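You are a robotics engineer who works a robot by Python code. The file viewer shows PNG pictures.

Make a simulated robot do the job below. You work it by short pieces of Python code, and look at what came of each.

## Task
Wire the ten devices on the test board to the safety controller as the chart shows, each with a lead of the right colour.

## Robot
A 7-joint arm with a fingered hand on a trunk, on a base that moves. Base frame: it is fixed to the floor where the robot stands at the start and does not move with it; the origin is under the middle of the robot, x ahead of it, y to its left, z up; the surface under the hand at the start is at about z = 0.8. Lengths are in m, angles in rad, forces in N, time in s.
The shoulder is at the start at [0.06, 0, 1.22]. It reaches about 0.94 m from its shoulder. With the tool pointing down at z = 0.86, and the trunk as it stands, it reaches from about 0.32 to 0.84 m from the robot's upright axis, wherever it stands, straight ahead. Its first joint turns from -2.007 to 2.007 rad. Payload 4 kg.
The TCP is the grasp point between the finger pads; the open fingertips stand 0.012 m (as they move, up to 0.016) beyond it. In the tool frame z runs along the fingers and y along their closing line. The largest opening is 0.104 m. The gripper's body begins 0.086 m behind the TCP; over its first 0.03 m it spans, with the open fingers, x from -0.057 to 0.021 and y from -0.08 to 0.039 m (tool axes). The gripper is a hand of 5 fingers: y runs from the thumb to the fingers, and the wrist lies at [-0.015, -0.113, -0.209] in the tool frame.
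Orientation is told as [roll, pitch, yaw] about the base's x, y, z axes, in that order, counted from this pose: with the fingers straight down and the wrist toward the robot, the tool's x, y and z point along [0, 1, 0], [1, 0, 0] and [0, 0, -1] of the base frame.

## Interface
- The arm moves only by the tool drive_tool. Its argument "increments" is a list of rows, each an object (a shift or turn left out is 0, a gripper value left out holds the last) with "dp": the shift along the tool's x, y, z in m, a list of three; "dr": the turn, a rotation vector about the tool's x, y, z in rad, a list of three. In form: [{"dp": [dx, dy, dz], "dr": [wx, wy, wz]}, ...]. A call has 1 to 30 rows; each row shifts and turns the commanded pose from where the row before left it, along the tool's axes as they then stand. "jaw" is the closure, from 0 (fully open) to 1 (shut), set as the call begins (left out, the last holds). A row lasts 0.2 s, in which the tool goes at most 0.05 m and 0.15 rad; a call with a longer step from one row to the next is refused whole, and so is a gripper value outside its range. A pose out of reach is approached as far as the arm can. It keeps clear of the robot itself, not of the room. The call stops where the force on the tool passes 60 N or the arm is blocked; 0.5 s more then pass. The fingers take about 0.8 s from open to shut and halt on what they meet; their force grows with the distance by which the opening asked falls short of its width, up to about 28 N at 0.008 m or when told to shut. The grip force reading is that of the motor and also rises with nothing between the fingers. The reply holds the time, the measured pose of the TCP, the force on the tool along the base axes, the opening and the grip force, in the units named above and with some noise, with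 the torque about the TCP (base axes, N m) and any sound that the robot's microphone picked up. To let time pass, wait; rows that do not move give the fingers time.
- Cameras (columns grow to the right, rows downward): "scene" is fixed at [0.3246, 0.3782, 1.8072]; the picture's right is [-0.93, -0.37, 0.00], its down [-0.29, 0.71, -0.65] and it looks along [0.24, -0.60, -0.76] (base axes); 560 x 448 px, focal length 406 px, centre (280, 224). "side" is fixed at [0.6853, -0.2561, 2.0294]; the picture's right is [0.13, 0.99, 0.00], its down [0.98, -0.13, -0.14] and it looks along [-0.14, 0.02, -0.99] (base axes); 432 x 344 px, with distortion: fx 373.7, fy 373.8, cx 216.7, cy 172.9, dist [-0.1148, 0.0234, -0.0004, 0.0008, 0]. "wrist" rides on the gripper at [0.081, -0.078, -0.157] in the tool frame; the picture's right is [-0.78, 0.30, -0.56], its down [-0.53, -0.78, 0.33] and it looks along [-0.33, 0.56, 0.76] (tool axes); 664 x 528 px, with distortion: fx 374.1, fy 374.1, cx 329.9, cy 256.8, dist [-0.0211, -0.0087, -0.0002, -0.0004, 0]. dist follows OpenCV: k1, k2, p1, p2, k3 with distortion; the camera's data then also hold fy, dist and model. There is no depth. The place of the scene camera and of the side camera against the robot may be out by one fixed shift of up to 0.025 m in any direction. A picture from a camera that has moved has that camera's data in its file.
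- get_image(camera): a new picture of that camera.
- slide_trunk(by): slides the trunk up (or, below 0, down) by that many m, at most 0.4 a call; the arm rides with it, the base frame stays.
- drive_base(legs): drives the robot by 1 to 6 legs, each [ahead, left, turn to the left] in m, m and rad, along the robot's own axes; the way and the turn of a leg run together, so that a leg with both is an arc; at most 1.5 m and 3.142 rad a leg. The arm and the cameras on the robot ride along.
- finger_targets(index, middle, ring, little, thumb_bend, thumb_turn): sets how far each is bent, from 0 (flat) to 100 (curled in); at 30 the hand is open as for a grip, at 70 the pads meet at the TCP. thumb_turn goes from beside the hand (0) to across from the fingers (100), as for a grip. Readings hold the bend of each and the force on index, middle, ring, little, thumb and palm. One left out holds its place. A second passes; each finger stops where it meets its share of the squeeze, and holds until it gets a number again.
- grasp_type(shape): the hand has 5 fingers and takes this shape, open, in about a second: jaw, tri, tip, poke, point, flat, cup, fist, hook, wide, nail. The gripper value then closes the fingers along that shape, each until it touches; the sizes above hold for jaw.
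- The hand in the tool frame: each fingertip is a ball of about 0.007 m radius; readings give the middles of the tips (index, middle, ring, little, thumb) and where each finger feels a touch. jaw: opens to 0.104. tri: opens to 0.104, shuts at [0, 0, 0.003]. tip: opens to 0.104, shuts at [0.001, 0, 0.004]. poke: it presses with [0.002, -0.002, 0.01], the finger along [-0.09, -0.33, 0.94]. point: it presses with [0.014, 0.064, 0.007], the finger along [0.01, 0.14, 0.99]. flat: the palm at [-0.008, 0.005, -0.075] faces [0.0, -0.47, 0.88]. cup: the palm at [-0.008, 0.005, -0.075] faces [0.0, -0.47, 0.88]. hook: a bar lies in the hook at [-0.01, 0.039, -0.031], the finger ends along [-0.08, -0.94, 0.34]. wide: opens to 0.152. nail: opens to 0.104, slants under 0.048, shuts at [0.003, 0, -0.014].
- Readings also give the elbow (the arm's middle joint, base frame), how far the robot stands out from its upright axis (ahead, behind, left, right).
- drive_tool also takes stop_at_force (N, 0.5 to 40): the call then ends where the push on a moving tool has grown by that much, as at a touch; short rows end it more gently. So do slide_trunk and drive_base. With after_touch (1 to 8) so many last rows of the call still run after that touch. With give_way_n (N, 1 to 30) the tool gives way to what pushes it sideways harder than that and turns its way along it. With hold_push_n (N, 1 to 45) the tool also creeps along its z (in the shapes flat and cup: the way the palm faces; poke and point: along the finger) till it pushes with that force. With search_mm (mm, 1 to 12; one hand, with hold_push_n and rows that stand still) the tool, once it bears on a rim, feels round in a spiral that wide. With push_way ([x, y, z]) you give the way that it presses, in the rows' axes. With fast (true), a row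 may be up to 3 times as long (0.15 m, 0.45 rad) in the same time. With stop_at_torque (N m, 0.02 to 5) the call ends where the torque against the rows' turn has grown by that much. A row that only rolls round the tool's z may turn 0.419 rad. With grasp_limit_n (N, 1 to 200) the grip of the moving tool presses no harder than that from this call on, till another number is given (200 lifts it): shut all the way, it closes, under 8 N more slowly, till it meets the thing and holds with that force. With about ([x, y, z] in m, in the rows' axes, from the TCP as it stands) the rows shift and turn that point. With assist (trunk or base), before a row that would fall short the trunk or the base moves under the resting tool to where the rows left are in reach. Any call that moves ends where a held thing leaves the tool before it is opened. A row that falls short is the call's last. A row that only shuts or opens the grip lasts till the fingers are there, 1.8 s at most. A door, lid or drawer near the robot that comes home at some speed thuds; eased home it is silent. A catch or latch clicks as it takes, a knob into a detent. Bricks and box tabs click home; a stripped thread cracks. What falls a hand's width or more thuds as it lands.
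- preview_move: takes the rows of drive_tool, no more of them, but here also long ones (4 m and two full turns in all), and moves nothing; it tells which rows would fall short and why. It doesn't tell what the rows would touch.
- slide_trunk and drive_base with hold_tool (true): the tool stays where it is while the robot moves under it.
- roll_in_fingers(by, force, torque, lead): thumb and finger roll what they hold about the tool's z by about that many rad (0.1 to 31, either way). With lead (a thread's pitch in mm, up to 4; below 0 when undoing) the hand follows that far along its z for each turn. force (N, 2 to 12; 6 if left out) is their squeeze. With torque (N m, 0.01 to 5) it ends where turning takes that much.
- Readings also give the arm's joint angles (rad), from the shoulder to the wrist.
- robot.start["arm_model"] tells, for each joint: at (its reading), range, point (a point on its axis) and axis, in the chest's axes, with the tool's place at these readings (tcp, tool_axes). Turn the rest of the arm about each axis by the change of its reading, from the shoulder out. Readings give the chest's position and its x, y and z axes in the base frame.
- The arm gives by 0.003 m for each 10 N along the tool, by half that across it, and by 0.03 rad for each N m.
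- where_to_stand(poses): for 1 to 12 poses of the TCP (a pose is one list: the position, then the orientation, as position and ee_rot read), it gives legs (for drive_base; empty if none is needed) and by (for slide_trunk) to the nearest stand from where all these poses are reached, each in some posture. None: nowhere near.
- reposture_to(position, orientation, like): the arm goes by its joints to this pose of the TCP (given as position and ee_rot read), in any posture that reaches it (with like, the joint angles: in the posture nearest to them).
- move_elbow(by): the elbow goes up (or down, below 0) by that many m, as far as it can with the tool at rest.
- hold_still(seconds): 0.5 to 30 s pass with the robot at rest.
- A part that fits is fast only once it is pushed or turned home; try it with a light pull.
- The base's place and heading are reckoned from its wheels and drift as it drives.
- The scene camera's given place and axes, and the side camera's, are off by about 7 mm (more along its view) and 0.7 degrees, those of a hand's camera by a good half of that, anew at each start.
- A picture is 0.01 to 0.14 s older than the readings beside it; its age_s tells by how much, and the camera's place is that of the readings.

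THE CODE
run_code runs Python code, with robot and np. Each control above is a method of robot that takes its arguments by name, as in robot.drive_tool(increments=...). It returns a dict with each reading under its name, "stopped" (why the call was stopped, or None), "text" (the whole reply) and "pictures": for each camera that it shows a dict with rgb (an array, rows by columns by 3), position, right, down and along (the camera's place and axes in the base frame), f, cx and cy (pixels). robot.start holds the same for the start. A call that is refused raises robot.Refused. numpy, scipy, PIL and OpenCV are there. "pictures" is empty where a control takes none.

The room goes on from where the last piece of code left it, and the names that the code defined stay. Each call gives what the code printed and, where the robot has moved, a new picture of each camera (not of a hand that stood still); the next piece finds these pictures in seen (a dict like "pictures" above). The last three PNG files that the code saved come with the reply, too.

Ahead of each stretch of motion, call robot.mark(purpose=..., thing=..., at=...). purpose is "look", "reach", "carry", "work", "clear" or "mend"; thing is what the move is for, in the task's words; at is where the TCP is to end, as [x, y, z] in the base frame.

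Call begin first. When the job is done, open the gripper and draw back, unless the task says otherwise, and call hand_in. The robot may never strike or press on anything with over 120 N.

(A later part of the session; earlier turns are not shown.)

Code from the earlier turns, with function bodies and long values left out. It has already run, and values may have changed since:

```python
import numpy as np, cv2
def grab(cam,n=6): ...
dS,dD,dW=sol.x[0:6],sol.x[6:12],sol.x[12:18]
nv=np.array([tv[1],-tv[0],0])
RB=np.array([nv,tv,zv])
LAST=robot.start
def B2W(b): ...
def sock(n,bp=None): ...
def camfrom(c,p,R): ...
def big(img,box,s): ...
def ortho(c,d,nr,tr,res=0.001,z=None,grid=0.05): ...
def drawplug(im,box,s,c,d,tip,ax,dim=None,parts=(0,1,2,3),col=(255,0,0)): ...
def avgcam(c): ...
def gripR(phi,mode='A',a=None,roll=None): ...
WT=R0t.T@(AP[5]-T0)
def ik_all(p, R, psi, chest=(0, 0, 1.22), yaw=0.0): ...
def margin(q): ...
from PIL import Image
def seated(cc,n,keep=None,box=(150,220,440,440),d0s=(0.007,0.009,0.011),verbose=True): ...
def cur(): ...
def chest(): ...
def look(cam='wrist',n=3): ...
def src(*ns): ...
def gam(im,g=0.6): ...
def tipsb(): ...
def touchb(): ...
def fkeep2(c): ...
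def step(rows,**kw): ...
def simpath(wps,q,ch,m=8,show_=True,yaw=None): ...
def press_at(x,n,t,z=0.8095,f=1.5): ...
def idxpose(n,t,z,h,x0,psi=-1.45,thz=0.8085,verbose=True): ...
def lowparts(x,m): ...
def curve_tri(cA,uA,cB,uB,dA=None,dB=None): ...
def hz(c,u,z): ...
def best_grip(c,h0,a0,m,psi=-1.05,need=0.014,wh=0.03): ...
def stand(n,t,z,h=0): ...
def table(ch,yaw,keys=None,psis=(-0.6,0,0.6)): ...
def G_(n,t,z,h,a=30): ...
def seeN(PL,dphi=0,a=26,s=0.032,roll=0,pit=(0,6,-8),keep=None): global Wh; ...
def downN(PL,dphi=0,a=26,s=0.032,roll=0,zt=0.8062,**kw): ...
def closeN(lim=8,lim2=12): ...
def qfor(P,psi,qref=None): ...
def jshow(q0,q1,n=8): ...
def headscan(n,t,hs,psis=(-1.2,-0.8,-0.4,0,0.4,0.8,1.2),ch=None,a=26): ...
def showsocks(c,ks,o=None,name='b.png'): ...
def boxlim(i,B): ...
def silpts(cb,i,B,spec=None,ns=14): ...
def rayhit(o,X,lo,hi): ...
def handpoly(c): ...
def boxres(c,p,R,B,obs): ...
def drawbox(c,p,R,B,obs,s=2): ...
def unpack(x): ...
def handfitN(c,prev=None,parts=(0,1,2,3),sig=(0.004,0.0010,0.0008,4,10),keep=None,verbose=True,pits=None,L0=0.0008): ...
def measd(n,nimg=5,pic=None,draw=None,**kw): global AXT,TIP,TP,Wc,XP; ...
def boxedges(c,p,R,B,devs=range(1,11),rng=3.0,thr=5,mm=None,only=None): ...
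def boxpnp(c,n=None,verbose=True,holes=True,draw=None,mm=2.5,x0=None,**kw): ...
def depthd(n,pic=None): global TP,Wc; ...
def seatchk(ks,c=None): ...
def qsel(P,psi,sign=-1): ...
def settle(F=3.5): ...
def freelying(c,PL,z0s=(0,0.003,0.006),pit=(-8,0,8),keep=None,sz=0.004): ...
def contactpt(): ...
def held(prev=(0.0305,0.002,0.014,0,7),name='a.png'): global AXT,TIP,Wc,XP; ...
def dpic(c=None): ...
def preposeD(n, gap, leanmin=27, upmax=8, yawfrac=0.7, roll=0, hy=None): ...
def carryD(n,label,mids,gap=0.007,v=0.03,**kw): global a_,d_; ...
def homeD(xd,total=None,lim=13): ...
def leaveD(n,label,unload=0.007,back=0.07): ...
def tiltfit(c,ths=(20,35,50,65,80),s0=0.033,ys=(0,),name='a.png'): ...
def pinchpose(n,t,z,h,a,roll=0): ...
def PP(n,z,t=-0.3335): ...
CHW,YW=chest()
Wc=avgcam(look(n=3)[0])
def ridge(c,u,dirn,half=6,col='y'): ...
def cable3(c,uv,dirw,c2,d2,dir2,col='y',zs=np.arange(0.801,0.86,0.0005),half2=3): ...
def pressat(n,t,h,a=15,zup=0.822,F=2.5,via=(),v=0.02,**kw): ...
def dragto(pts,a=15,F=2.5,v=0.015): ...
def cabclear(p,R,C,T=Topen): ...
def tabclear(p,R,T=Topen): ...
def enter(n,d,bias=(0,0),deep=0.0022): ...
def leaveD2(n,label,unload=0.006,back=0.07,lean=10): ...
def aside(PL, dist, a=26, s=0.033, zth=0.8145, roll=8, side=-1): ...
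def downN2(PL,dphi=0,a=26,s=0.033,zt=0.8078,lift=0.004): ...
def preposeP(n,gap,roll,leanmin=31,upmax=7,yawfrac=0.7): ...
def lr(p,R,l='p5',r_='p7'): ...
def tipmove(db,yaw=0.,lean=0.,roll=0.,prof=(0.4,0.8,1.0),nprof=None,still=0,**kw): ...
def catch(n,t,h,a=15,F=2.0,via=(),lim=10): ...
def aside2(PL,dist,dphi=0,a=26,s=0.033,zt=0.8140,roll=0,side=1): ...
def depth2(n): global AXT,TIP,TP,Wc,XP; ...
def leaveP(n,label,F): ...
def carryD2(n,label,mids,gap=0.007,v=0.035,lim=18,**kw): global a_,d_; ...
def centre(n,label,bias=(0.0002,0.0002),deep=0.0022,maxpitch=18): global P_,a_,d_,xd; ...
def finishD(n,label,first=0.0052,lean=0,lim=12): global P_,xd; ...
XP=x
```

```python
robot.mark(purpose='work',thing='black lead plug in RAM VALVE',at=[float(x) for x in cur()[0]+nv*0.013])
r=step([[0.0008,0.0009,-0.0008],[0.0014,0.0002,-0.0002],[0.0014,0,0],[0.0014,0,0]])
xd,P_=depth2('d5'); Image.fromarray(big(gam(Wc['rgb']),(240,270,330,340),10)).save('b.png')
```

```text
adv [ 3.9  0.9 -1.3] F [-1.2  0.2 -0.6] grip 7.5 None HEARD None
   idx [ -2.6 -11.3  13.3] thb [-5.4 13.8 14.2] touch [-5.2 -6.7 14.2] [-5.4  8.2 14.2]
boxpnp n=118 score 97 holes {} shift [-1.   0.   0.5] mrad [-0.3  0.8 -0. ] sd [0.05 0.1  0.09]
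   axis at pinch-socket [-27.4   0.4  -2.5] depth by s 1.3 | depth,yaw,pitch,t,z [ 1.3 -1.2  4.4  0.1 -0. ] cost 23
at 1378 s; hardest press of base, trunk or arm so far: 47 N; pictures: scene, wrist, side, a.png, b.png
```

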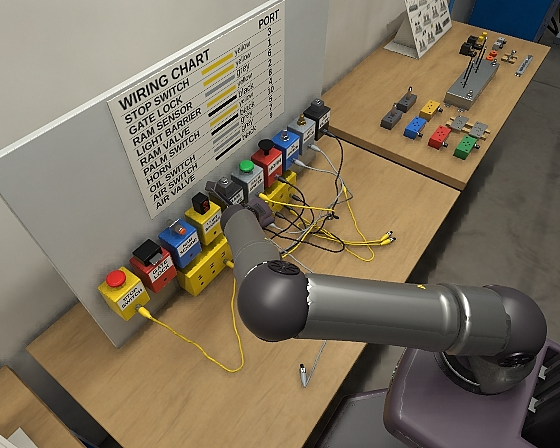

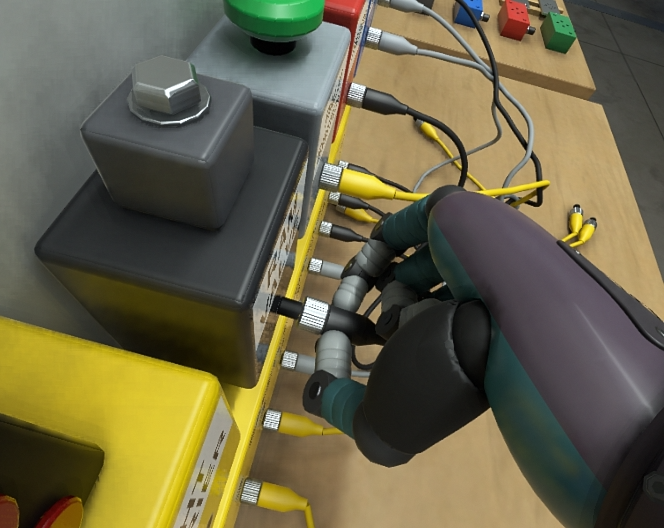

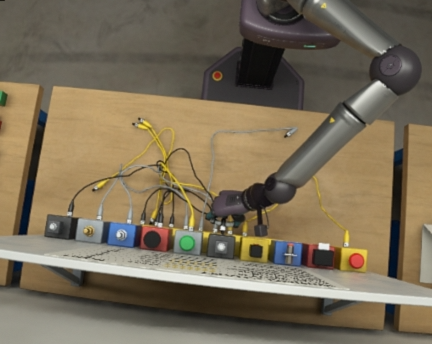

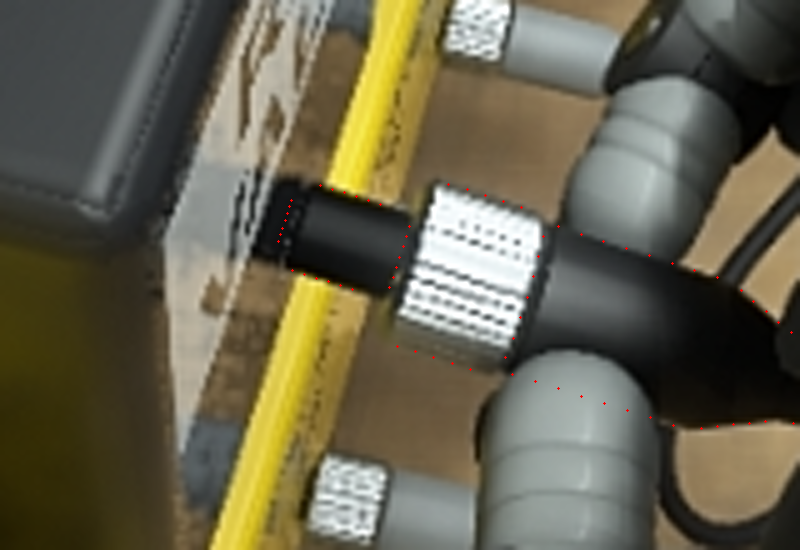

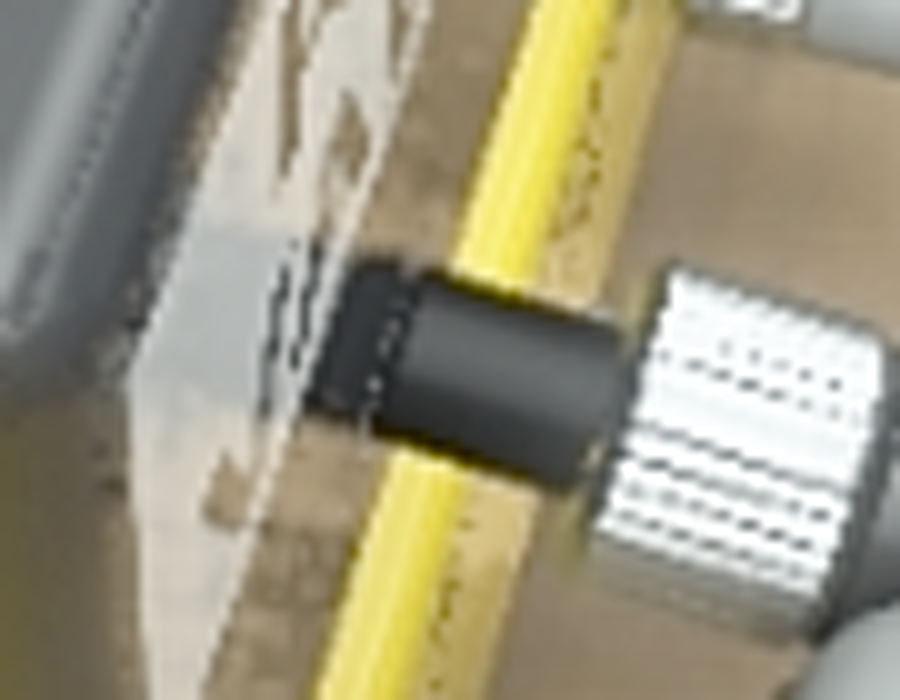

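```python
r=finishD('d5','black lead plug in RAM VALVE',lean=0)
```

```text
pinch adv [ 3.7 -1.3  3.4] F [-4.  -1.3 -0.8] grip 12.1 None HEARD None cam -0.003 (33.6, 'index')
   idx [ -3.9 -10.4  13.9] thb [-6.7 13.5 14.1] touch [-4.3 -6.3 12.8] [-5.5  7.9 14. ]
boxpnp n=119 score 95 holes {} shift [-1.2 -0.1 -0.6] mrad [-1.6  1.2 -0. ] sd [0.05 0.12 0.1 ]
   axis at pinch-socket [-25.1  -0.   -0. ] depth by s 3.8 | depth,yaw,pitch,t,z [ 2.8  1.3  2.1  0.1 -0. ] cost 42
push 14.4 mm, t 0.0 z 0.0
adv [12.7 -0.5 -1.4] F [-8.5  0.1 -0.2] grip 12.6 None HEARD None
   idx [ -5.1 -10.   14.8] thb [-7.2 12.8 14.5] touch [-4.3 -6.6 14. ] [-5.6  8.7 14.6]
[10.3, 0.1, 0.0, 0.0, 10.9, 0.0]
no snap
at 1381 s; hardest press of base, trunk or arm so far: 47 N; pictures: scene, wrist, side, a.png
```

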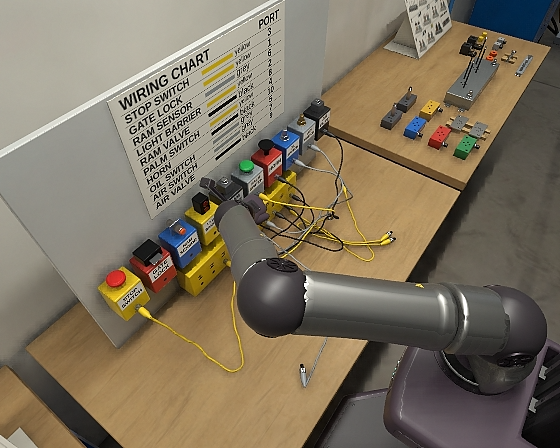

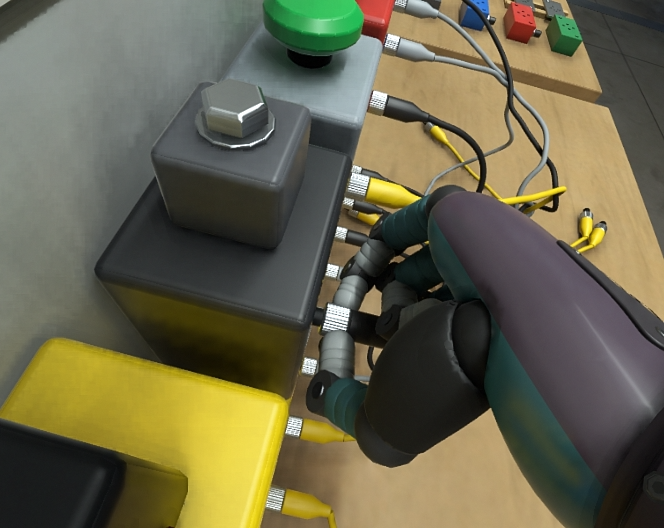

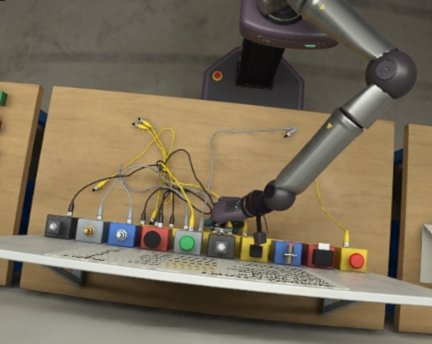

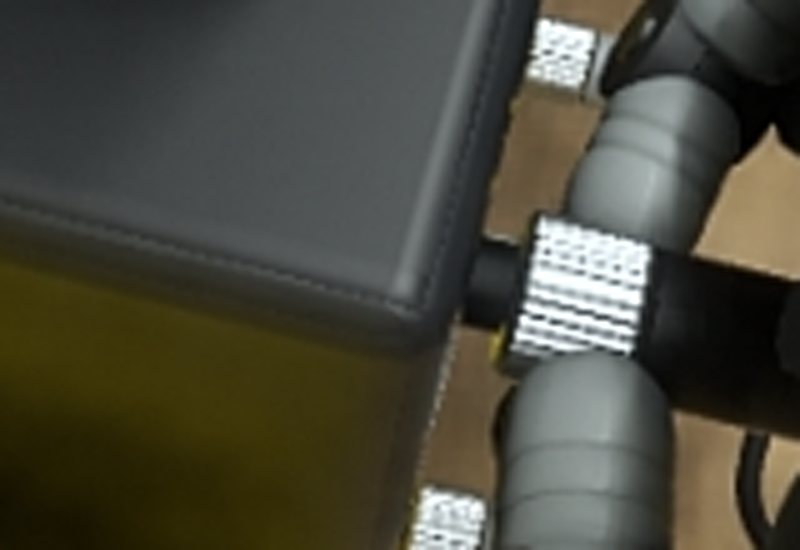

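```python
Wc=avgcam(look(n=6)[0])
XP0=XP.copy(); XP,TIP,AXT=handfitN(Wc,np.array([0.019,0.002,0.0145,6,6]))
xd,P_=depth2('d5'); print(tipsb()[[0,4]], RB@sock('d5'), touchb(), LAST['ft_force'], LAST['moment'])
Image.fromarray(big(gam(Wc['rgb'],0.6),(290,270,400,360),9)).save('b.png'); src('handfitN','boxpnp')
```

```text
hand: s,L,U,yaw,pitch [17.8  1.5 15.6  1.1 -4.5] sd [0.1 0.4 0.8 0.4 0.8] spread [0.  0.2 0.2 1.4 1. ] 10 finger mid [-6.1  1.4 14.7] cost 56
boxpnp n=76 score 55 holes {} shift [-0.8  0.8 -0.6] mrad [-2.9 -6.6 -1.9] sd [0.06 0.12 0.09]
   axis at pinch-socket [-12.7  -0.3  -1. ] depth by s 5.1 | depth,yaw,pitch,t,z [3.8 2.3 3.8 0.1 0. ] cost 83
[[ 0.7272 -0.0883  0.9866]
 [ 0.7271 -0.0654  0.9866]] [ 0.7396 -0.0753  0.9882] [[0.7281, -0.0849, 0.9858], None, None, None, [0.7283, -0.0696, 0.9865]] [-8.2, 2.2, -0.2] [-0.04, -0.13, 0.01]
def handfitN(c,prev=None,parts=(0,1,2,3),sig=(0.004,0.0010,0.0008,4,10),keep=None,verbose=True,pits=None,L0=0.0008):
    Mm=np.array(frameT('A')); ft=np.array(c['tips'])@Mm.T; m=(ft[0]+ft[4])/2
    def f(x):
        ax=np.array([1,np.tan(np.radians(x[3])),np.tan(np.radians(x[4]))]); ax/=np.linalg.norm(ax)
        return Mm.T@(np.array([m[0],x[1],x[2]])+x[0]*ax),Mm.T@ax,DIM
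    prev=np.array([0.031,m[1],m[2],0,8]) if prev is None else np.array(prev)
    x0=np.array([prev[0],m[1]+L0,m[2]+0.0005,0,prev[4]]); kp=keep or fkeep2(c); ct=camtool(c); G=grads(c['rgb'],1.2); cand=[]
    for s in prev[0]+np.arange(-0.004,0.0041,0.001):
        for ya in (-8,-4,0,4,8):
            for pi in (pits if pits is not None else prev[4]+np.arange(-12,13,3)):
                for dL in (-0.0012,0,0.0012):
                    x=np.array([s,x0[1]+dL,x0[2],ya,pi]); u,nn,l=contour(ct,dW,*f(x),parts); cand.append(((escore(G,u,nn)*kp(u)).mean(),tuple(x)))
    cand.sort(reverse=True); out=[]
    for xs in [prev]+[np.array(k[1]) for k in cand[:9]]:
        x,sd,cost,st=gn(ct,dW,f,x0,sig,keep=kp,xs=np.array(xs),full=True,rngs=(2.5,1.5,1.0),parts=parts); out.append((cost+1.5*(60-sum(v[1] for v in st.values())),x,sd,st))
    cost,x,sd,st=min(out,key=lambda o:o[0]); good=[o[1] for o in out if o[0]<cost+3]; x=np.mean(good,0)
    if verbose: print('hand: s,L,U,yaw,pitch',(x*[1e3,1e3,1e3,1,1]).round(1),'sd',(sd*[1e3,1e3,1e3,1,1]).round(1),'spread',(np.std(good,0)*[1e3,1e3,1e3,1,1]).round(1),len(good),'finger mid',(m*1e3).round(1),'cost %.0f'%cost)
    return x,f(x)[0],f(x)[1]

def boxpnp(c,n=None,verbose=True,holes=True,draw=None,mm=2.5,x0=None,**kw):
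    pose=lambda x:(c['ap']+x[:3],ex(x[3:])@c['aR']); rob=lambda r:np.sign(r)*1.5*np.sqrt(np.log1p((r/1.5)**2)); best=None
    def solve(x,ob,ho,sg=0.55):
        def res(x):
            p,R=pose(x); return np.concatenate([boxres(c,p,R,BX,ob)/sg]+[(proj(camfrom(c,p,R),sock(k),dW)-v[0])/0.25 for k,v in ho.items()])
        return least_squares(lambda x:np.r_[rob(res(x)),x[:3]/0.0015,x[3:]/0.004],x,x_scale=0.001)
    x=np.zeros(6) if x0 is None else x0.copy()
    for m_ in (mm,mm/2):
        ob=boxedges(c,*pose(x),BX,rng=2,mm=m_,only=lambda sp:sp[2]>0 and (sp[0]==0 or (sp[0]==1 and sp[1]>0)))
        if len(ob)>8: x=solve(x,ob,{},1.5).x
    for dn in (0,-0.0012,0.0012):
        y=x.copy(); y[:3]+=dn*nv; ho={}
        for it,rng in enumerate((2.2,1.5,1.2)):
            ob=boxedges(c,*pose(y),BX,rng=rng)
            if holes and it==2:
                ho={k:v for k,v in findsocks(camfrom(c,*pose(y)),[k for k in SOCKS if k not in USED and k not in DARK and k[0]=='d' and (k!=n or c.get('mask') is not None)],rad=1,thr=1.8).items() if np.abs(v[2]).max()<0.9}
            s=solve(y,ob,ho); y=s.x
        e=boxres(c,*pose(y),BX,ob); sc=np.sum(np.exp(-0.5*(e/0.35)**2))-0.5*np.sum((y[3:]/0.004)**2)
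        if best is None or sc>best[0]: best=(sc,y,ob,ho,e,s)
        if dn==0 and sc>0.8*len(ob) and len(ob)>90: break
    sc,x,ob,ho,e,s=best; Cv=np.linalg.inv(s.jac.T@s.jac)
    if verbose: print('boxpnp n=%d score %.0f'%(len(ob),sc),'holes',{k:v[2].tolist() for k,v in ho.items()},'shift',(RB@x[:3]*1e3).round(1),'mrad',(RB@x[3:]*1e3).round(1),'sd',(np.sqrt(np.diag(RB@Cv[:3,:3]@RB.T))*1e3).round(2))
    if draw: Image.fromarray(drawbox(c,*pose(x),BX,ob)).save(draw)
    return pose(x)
at 1381 s; hardest press of base, trunk or arm so far: 47 N; pictures: a.png, b.png
```

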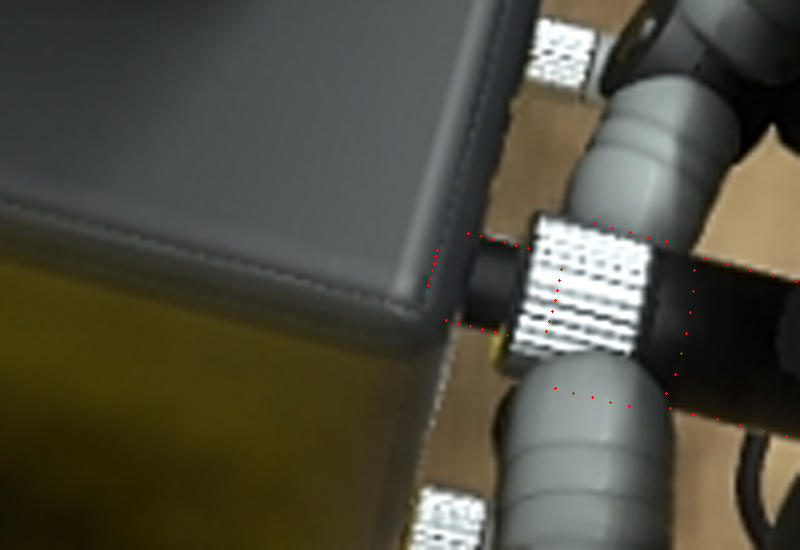

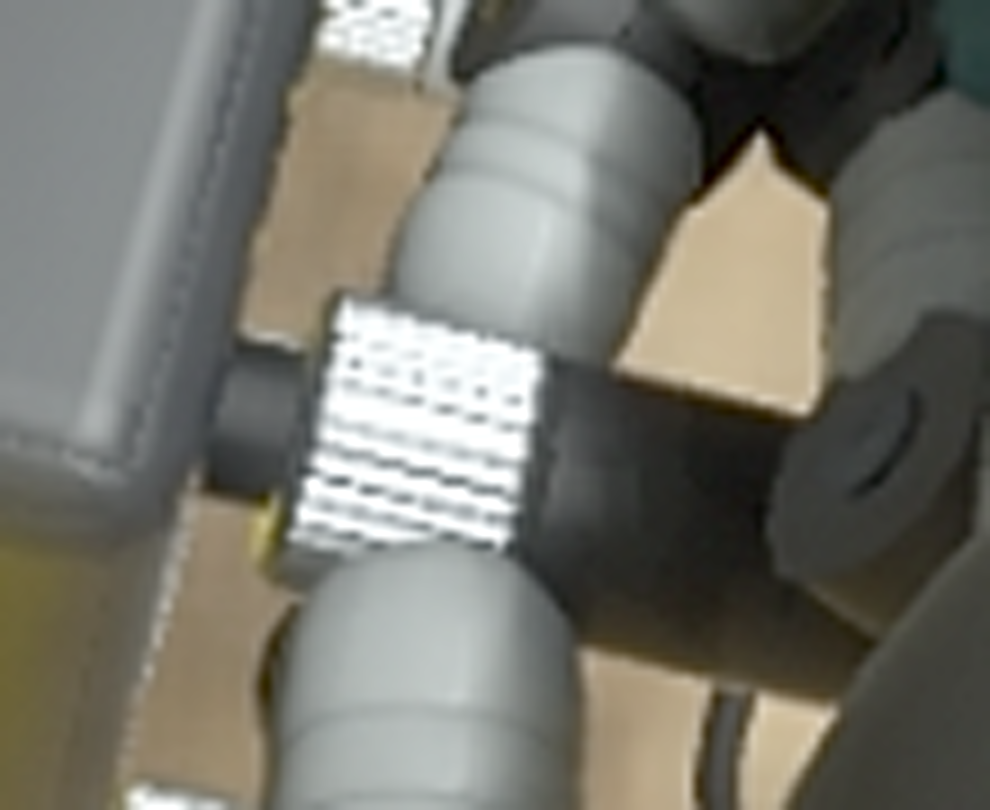

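```python
robot.mark(purpose='mend',thing='black lead plug in RAM VALVE',at=[float(x) for x in cur()[0]-nv*0.018])
r=step([[-0.002,0,0.0002],[-0.002,0,0.0002]])
r=step([[0,0,0]],jaw=0.81); print(r['finger forces'],tipsb()[[0,4]])
r=step([[-0.004,0,0],[-0.006,0,-0.0005],[-0.005,0,-0.0005]]); print(r['finger forces'],tipsb()[[0,4]])
Wh=Wc=c=avgcam(look(n=4)[0]); p_,R_=boxpnp(c); cc=camfrom(c,p_,R_)
box=(220,260,380,370); x,f=seated(cc,'d5',box=box,d0s=(0.003,0.005,0.007),keep=fkeep2(c)); im=big(gam(c['rgb'],0.7),box,6); drawplug(im,box,6,cc,dW,*f(x)[:2]); Image.fromarray(im).save('a.png')
print('tips - socket',((p_+c['tips'][[0,4]]@R_.T-sock('d5'))@RB.T*1e3).round(1))
```

```text
adv [-1.9  1.   0.8] F [-2.3  0.6 -2.2] grip 11.7 None HEARD None
   idx [ -4.7 -10.3  14. ] thb [-6.7 13.4 15.1] touch [-4.6 -5.8 13.3] [-4.9  8.4 14.6]
adv [1.1 0.9 1.5] F [-1.   0.   2.4] grip 0.1 None HEARD None
[0.0, 1.8, 0.0, 0.1, 0.0, 0.0] [[ 0.7252 -0.0938  0.9872]
 [ 0.7279 -0.0593  0.9885]]
adv [-15.    0.3  -1.6] F [0.4 0.6 0.3] grip 0.0 None HEARD None
[0.1, 0.0, 0.0, 0.0, 0.0, 0.1] [[ 0.7107 -0.0931  0.9843]
 [ 0.7129 -0.059   0.987 ]]
boxpnp n=119 score 94 holes {} shift [-0.6  0.3  0.1] mrad [-1.6  0.4 -0.7] sd [0.05 0.11 0.09]
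d5 depth,yaw,pitch,t,z [ 7.3 -0.1  2.7  0.2 -0. ] cost 33
tips - socket [[-29.4 -18.2  -3.9]
 [-27.3  15.8  -1.3]]
at 1385 s; hardest press of base, trunk or arm so far: 47 N; pictures: scene, wrist, side, a.png
```

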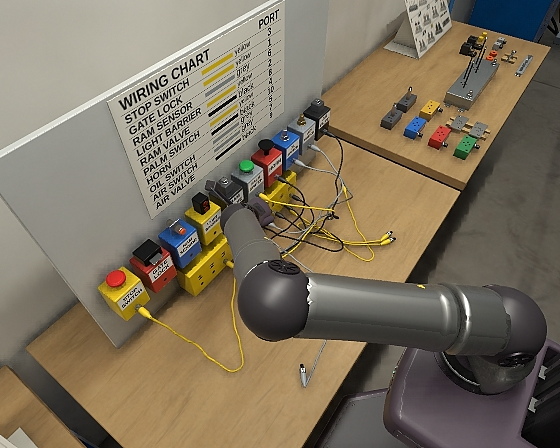

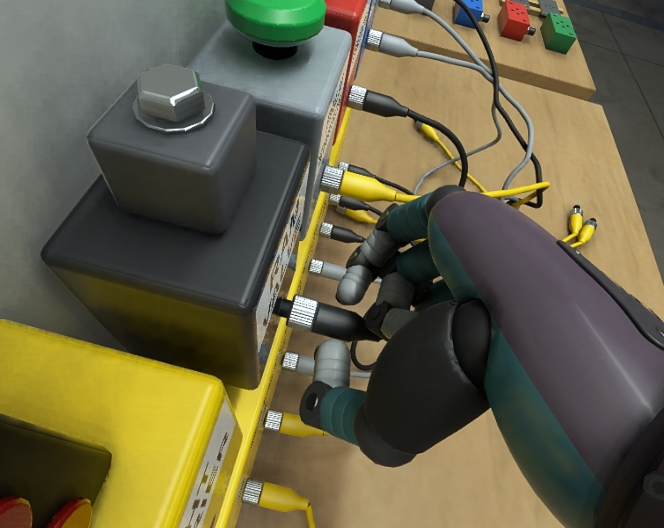

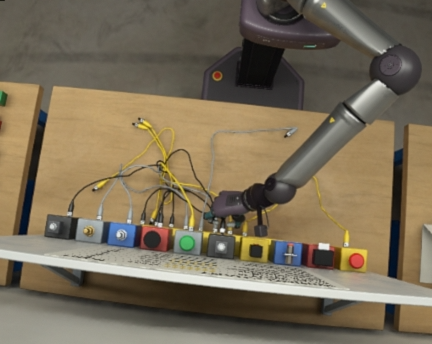

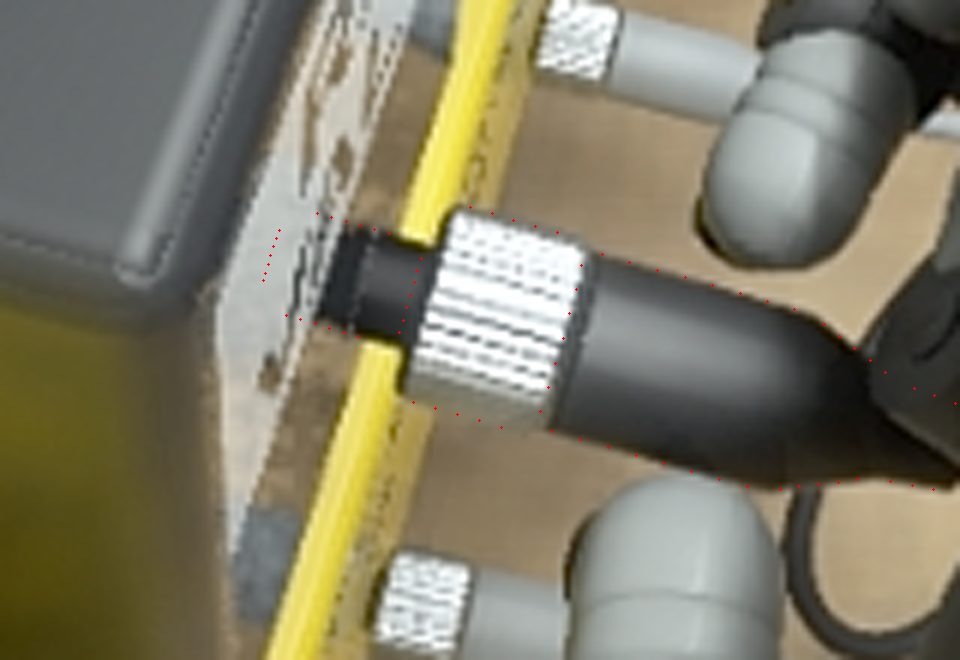

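```python
robot.mark(purpose='work',thing='black lead plug in RAM VALVE',at=[float(x) for x in cur()[0]+nv*0.005])
r=step([[0,0,0.0003],[0,0,0.0003],[0,0,0]],jaw=1.0,grasp_limit_n=15); print(r['finger forces'],tipsb()[[0,4]])
Wc=avgcam(look(n=4)[0]); XP,TIP,AXT=handfitN(Wc,np.array([0.034,0.002,0.0145,4,8]),parts=(1,2,3)); xd,P_=depth2('d5'); print('delta %.1f'%dpic(),touchb())
```

```text
adv [0.1 0.5 0.5] F [0.4 0.2 0.3] grip 14.8 None HEARD None
   idx [ -5.2 -11.2  14.4] thb [-5.7 12.8 15.2] touch [-5.  -7.2 13. ] [-4.9  8.1 13.8]
[12.7, 0.1, 0.1, 0.1, 12.7, 0.0] [[ 0.7112 -0.0867  0.9874]
 [ 0.7129 -0.0628  0.9884]]
hand: s,L,U,yaw,pitch [35.   1.9 15.   3.3  6.5] sd [0.1 0.3 0.6 0.7 1.4] spread [0.  0.  0.  0.  0.1] 10 finger mid [-5.5  0.8 14.8] cost 53
boxpnp n=123 score 96 holes {} shift [-0.6  0.3  0.1] mrad [-0.5  0.6 -0.8] sd [0.05 0.1  0.09]
   axis at pinch-socket [-27.9   1.1  -0.2] depth by s 7.1 | depth,yaw,pitch,t,z [6.2 0.6 5.6 0.2 0.1] cost 38
delta -1.4 [[0.7116, -0.0827, 0.986], None, None, None, [0.7131, -0.0675, 0.9869]]
at 1386 s; hardest press of base, trunk or arm so far: 47 N; pictures: scene, wrist, side, a.png
```

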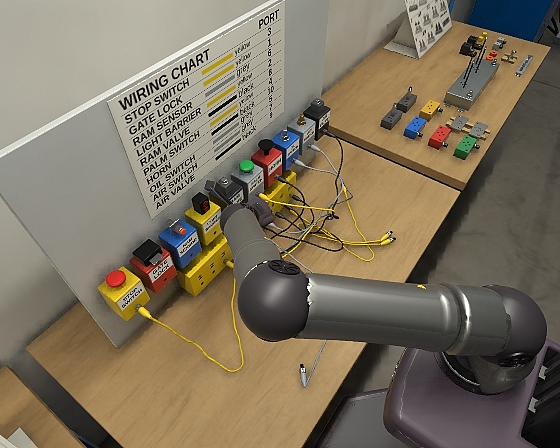

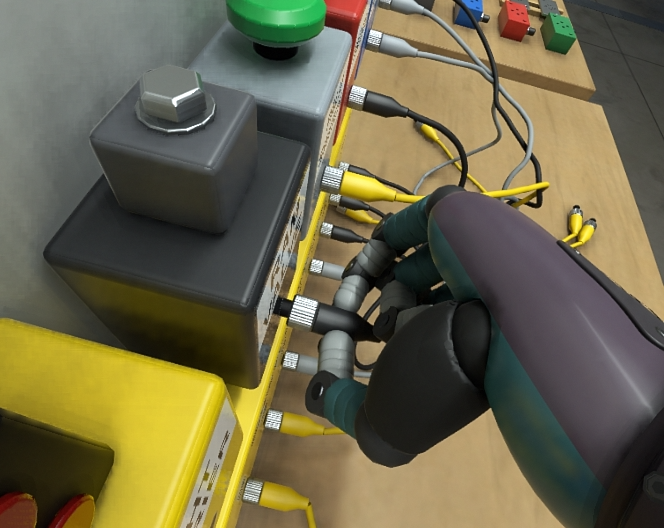

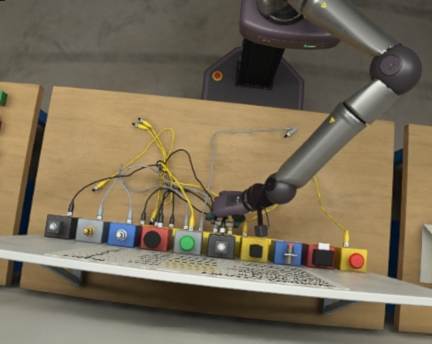

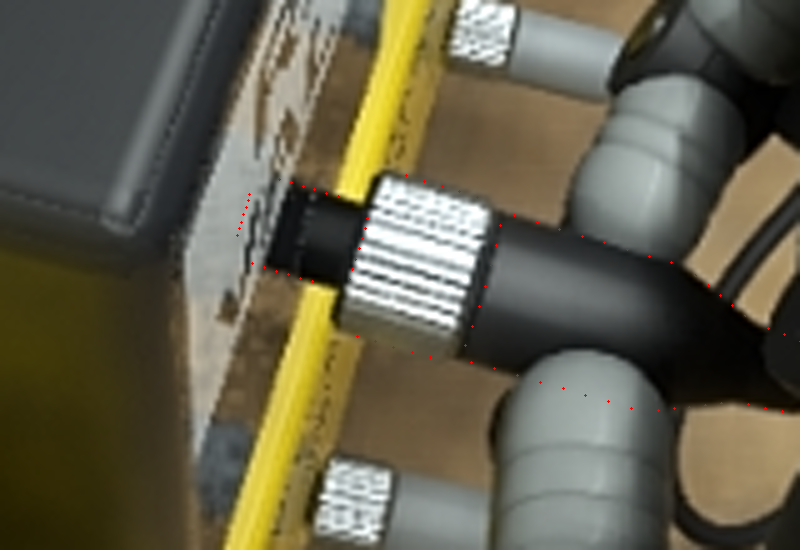

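```python
r=step([[0.002,0,0.0008],[0.003,0.0002,0.0006],[0.003,0.0003,0.0004],[0.0024,0.0002,0.0002],[0.002,0,0],[0.0016,0,0]],jaw=1.0,grasp_limit_n=16,stop_at_force=17); print(r['finger forces'],tipsb()[[0,4]])
c=look(n=2)[0]; Image.fromarray(big(gam(c['rgb'],0.8),(220,260,380,370),5)).save('a.png')
if 'snap' in str(r.get('heard')):
    F=-(RB@np.array(r['ft_force']))[0]; leaveD2('d5','black lead plug in RAM VALVE',unload=F*0.00052)
```

```text
adv [ 6.7 -0.9  1.5] F [-13.9   1.8   0.2] grip 15.9 None HEARD snap
   idx [ -5.2 -11.2  14.4] thb [-9.1 13.6 13.3] touch [-5.6 -6.8 12.2] [-5.5  8.3 12.4]
[15.0, 0.1, 0.1, 0.0, 16.8, 0.0] [[ 0.7179 -0.0876  0.989 ]
 [ 0.7162 -0.0625  0.9883]]
[0.1, 0.1, 0.0, 0.1, 0.0, 0.1] [0.9, 0.0, 0.4]
rows 6 err mm [-0.4  0.   2.2] deg 0.33
TCP(board) [ 0.6511 -0.0672  1.03  ] {'t': 1392.5, 'stopped': None, 'ft_force': [-0.8, -0.1, 1.0], 'finger_gap': 0.0213, 'grip_force': 0.0, 'joint angles': [-0.888, 1.138, -1.068, 1.897, 0.396, 0.187, 1.871]}
boxpnp n=156 score 127 holes {'d4': [-0.2, 0.0]} shift [-0.4  0.5 -0.7] mrad [-0.4 -4.4  0.3] sd [0.12 0.07 0.23]
d5 depth,yaw,pitch,t,z [10.9 -0.5 -0.2  0.1 -0.1] cost -3
at 1393 s; hardest press of base, trunk or arm so far: 47 N; pictures: scene, wrist, side, a.png, b.png
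```

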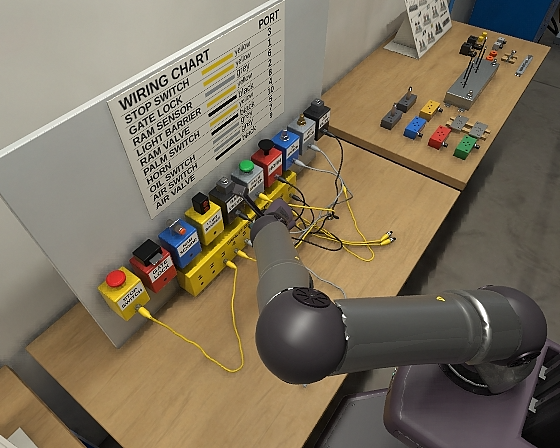

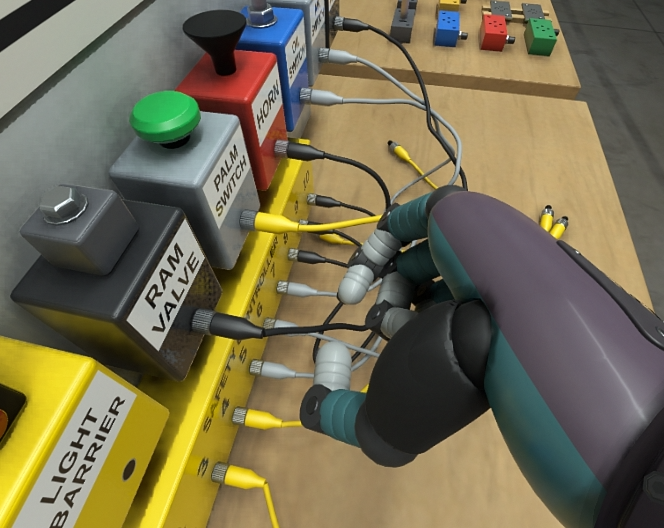

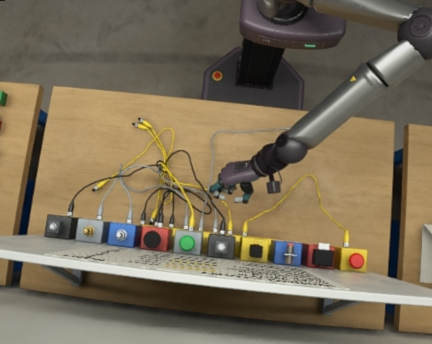

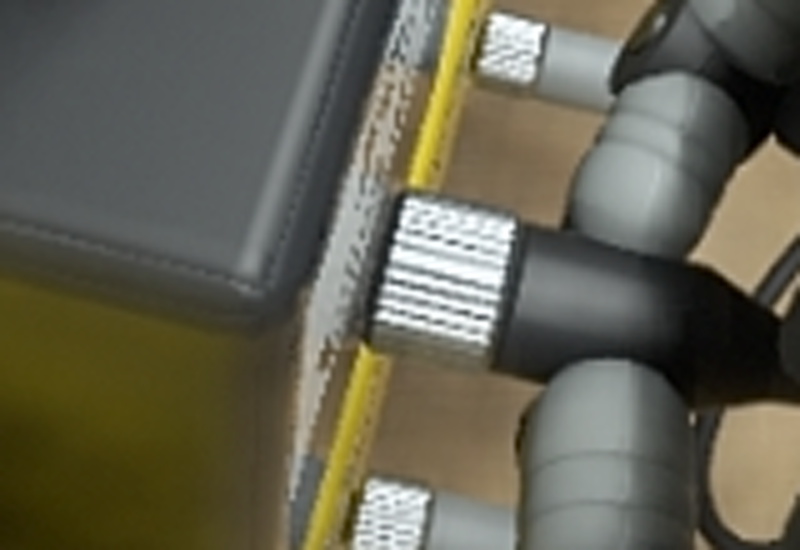

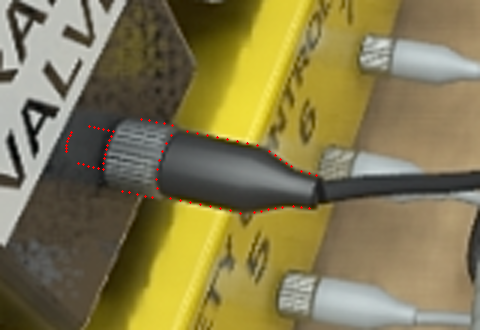

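```python
Dn=grab('side',8); Sn=grab('scene',8)
Image.fromarray(ortho(Dn,dD,(0.33,0.76),(-0.60,-0.08),0.0004)).save('a.png')
Image.fromarray(big(gam(Sn['rgb'],0.9),(270,170,410,280),9)).save('b.png')
Image.fromarray(ortho(Sn,dS,(0.33,0.76),(-0.60,-0.08),0.0004)).save('c.png')
```

```text
at 1393 s; hardest press of base, trunk or arm so far: 47 N; pictures: a.png, b.png, c.png
```

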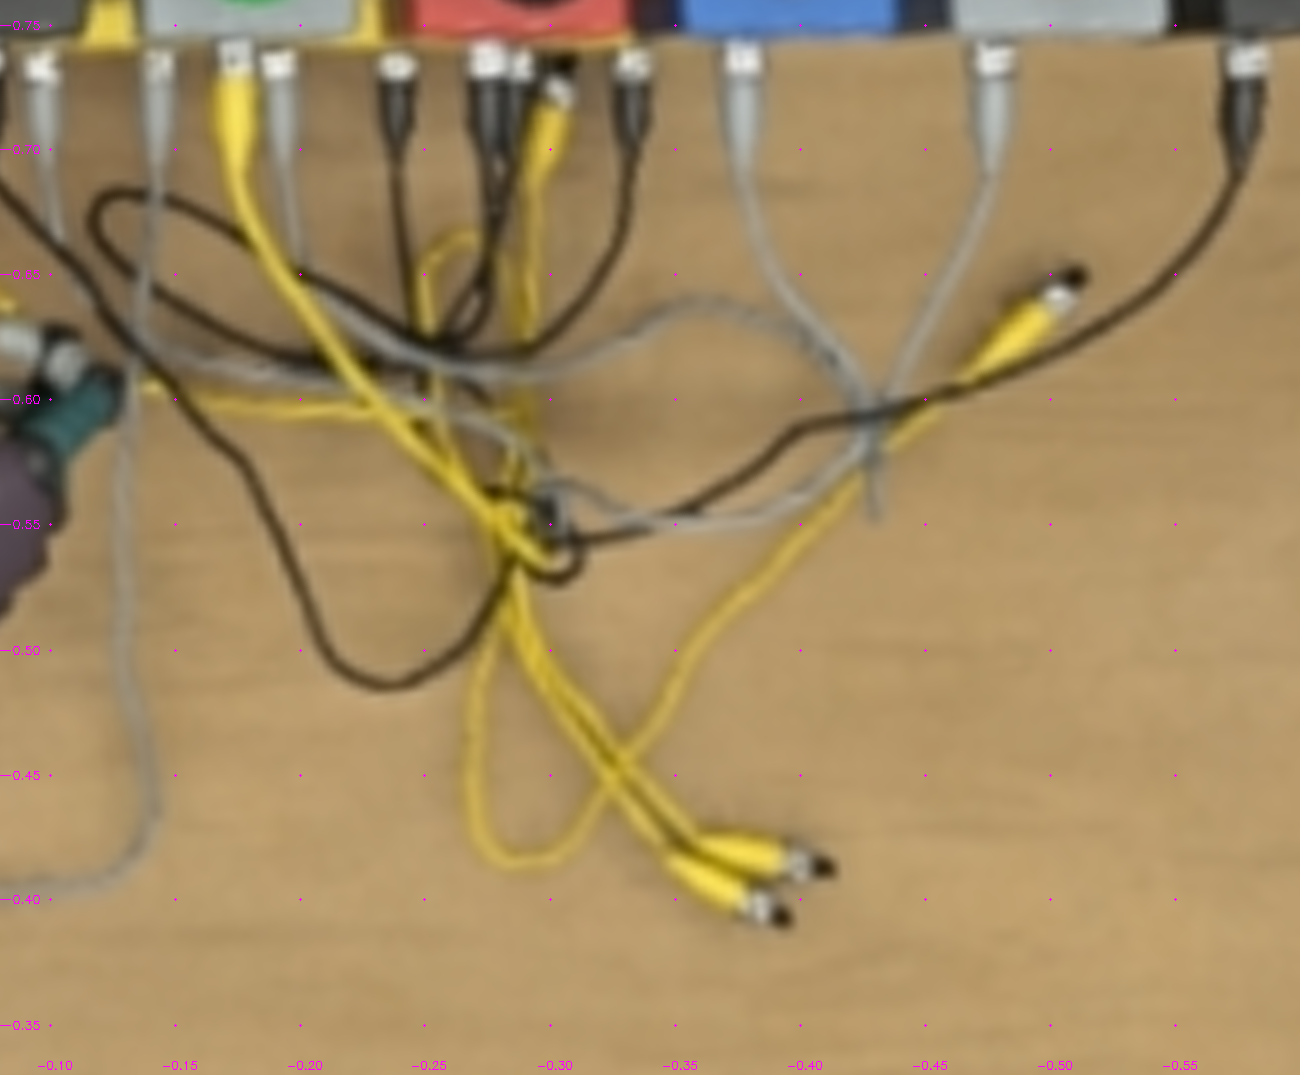

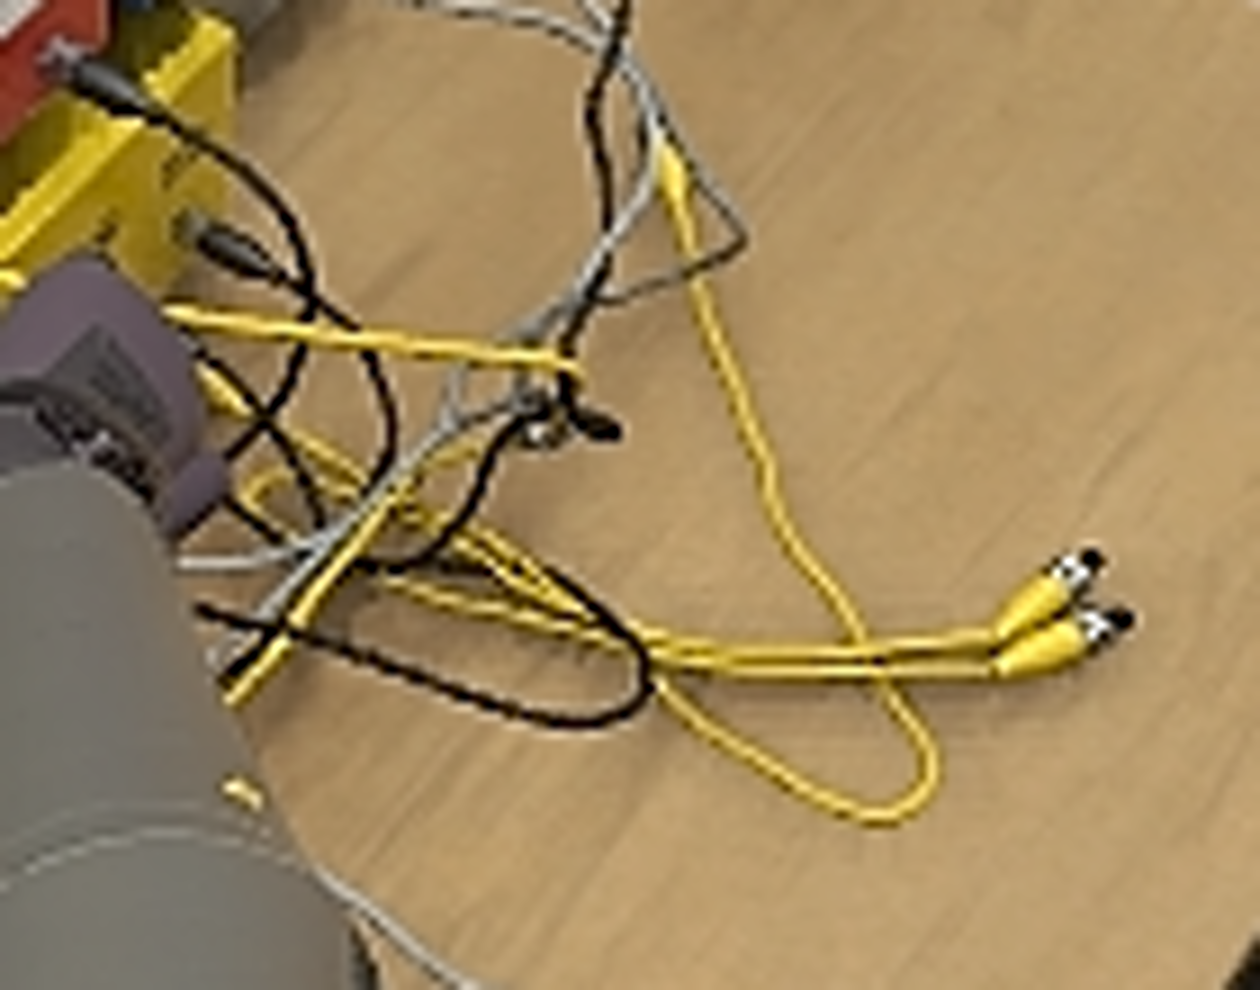

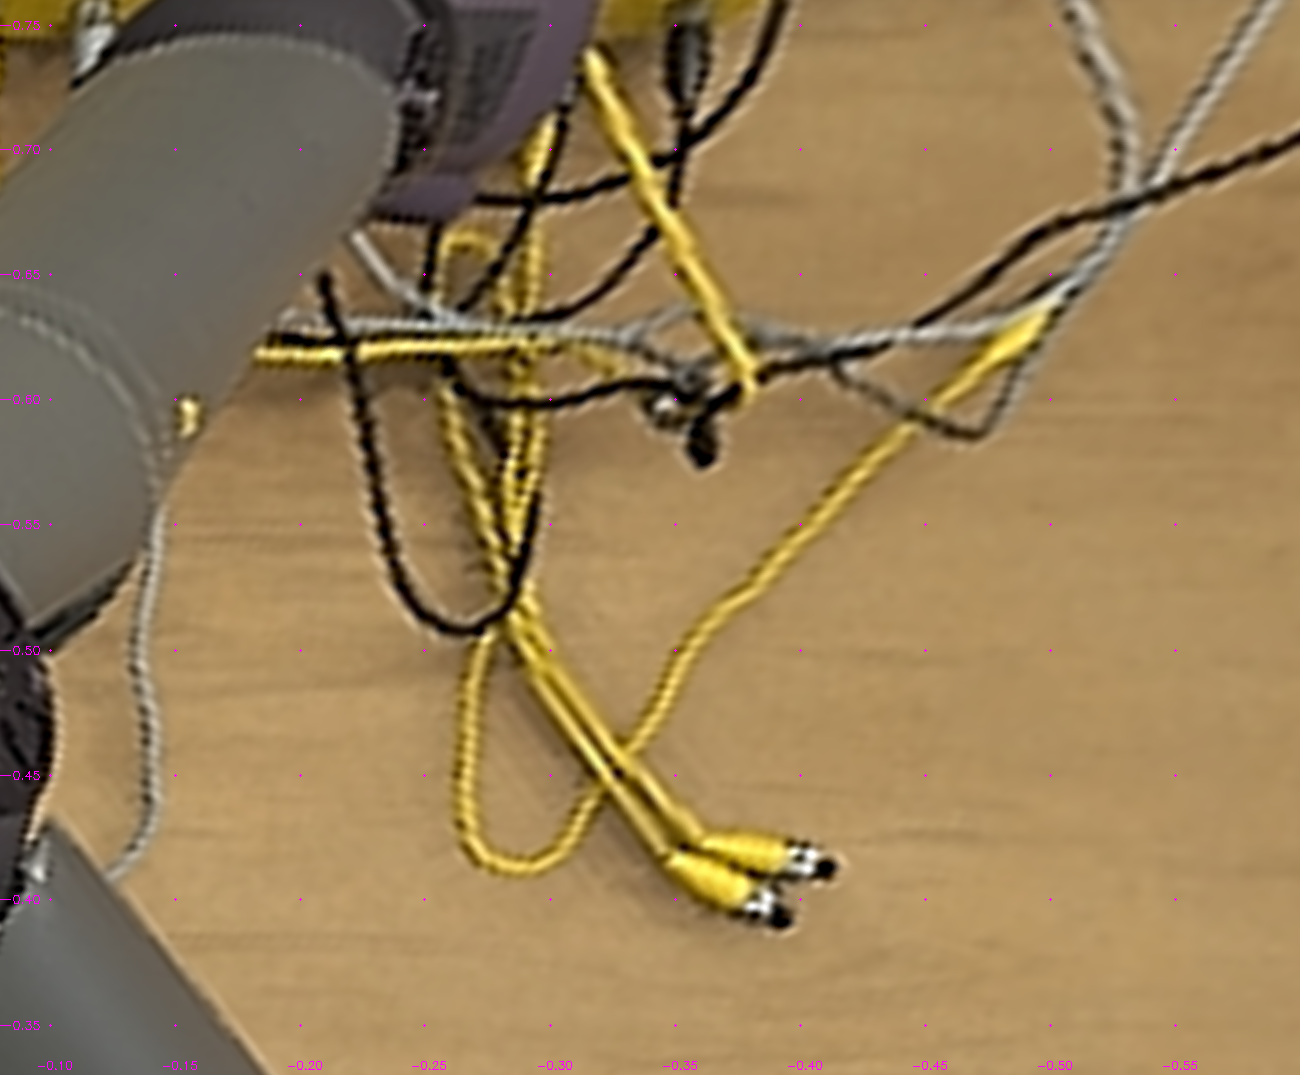

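```python
T=np.array(LAST['fingertips']); print((T*1e3).round(1)); ch=chest()[0]
def thumbpose(n,t,z,h,a,roll=0,k=4): R=gripR(h,'A',a,roll); return B2W((n,t,z))-R@np.array(LAST['fingertips'])[k],R
for h,a in ((205,15),(195,18),(180,24)):
    P=thumbpose(0.40,-0.405,0.81,h,a)
    print(h,a,'tips',((P[0]+T@P[1].T)@RB.T).round(3).tolist(),'wrist',(RB@(P[0]+P[1]@WT)).round(3))
    for psi in (-1.7,-1.4,-1.1,-0.8):
        s=[q for q,E in ik_all(*P,psi,ch,YW) if q[5]<0]
        if s: q=max(s,key=margin); print('  ',psi,q.round(2),'%.2f'%margin(q))
wps=[pinchpose(0.56,-0.07,1.04,35,30),pinchpose(0.45,-0.14,1.0,90,24),pinchpose(0.39,-0.27,0.93,150,20),thumbpose(0.385,-0.39,0.875,192,16),thumbpose(0.398,-0.412,0.845,203,15)]
q=simpath(wps,np.array(LAST['joint angles']),ch); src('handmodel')
```

```text
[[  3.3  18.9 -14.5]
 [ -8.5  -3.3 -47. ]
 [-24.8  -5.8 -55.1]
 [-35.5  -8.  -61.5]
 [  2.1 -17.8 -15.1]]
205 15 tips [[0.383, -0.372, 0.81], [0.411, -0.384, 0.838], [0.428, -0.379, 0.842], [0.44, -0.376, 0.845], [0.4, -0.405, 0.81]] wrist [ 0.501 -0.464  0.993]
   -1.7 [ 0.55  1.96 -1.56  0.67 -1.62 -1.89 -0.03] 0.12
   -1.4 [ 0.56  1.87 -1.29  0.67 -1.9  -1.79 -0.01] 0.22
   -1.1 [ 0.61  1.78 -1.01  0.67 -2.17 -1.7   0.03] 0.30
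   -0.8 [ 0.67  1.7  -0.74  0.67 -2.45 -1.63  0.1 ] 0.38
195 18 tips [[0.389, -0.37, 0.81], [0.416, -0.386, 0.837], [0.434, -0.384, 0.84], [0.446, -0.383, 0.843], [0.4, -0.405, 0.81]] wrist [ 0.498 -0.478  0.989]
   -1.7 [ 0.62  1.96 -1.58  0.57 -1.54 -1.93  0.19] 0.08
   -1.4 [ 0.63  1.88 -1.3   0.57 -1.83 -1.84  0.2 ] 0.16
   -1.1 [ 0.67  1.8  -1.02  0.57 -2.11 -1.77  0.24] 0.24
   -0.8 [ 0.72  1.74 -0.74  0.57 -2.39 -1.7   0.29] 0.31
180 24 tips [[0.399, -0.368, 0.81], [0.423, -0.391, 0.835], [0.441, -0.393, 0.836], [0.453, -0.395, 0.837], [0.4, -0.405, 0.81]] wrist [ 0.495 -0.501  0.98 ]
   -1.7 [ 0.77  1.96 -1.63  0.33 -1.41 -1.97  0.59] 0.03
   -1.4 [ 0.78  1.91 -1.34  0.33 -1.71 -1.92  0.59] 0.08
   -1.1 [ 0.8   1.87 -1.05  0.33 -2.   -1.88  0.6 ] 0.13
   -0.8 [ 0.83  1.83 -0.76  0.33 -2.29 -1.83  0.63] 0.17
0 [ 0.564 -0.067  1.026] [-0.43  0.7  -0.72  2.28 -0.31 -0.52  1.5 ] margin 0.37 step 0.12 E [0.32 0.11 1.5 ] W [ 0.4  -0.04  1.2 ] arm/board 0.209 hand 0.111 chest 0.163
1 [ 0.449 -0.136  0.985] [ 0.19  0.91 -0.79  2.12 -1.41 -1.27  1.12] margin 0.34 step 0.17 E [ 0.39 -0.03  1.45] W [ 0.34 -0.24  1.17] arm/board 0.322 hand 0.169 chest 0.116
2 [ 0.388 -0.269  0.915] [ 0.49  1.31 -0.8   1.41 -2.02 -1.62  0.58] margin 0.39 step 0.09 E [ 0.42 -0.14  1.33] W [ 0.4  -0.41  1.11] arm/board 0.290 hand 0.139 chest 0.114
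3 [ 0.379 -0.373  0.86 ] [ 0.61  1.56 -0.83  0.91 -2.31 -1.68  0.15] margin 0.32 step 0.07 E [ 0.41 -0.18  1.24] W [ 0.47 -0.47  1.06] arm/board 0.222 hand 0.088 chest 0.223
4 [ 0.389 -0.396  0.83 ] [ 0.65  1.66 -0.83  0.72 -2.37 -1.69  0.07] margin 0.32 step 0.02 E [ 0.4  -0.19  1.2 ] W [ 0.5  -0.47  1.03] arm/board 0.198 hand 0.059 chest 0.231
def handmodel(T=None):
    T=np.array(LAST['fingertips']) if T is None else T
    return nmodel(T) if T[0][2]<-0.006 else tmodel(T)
at 1393 s; hardest press of base, trunk or arm so far: 47 N; pictures: none, as the robot has not moved
```

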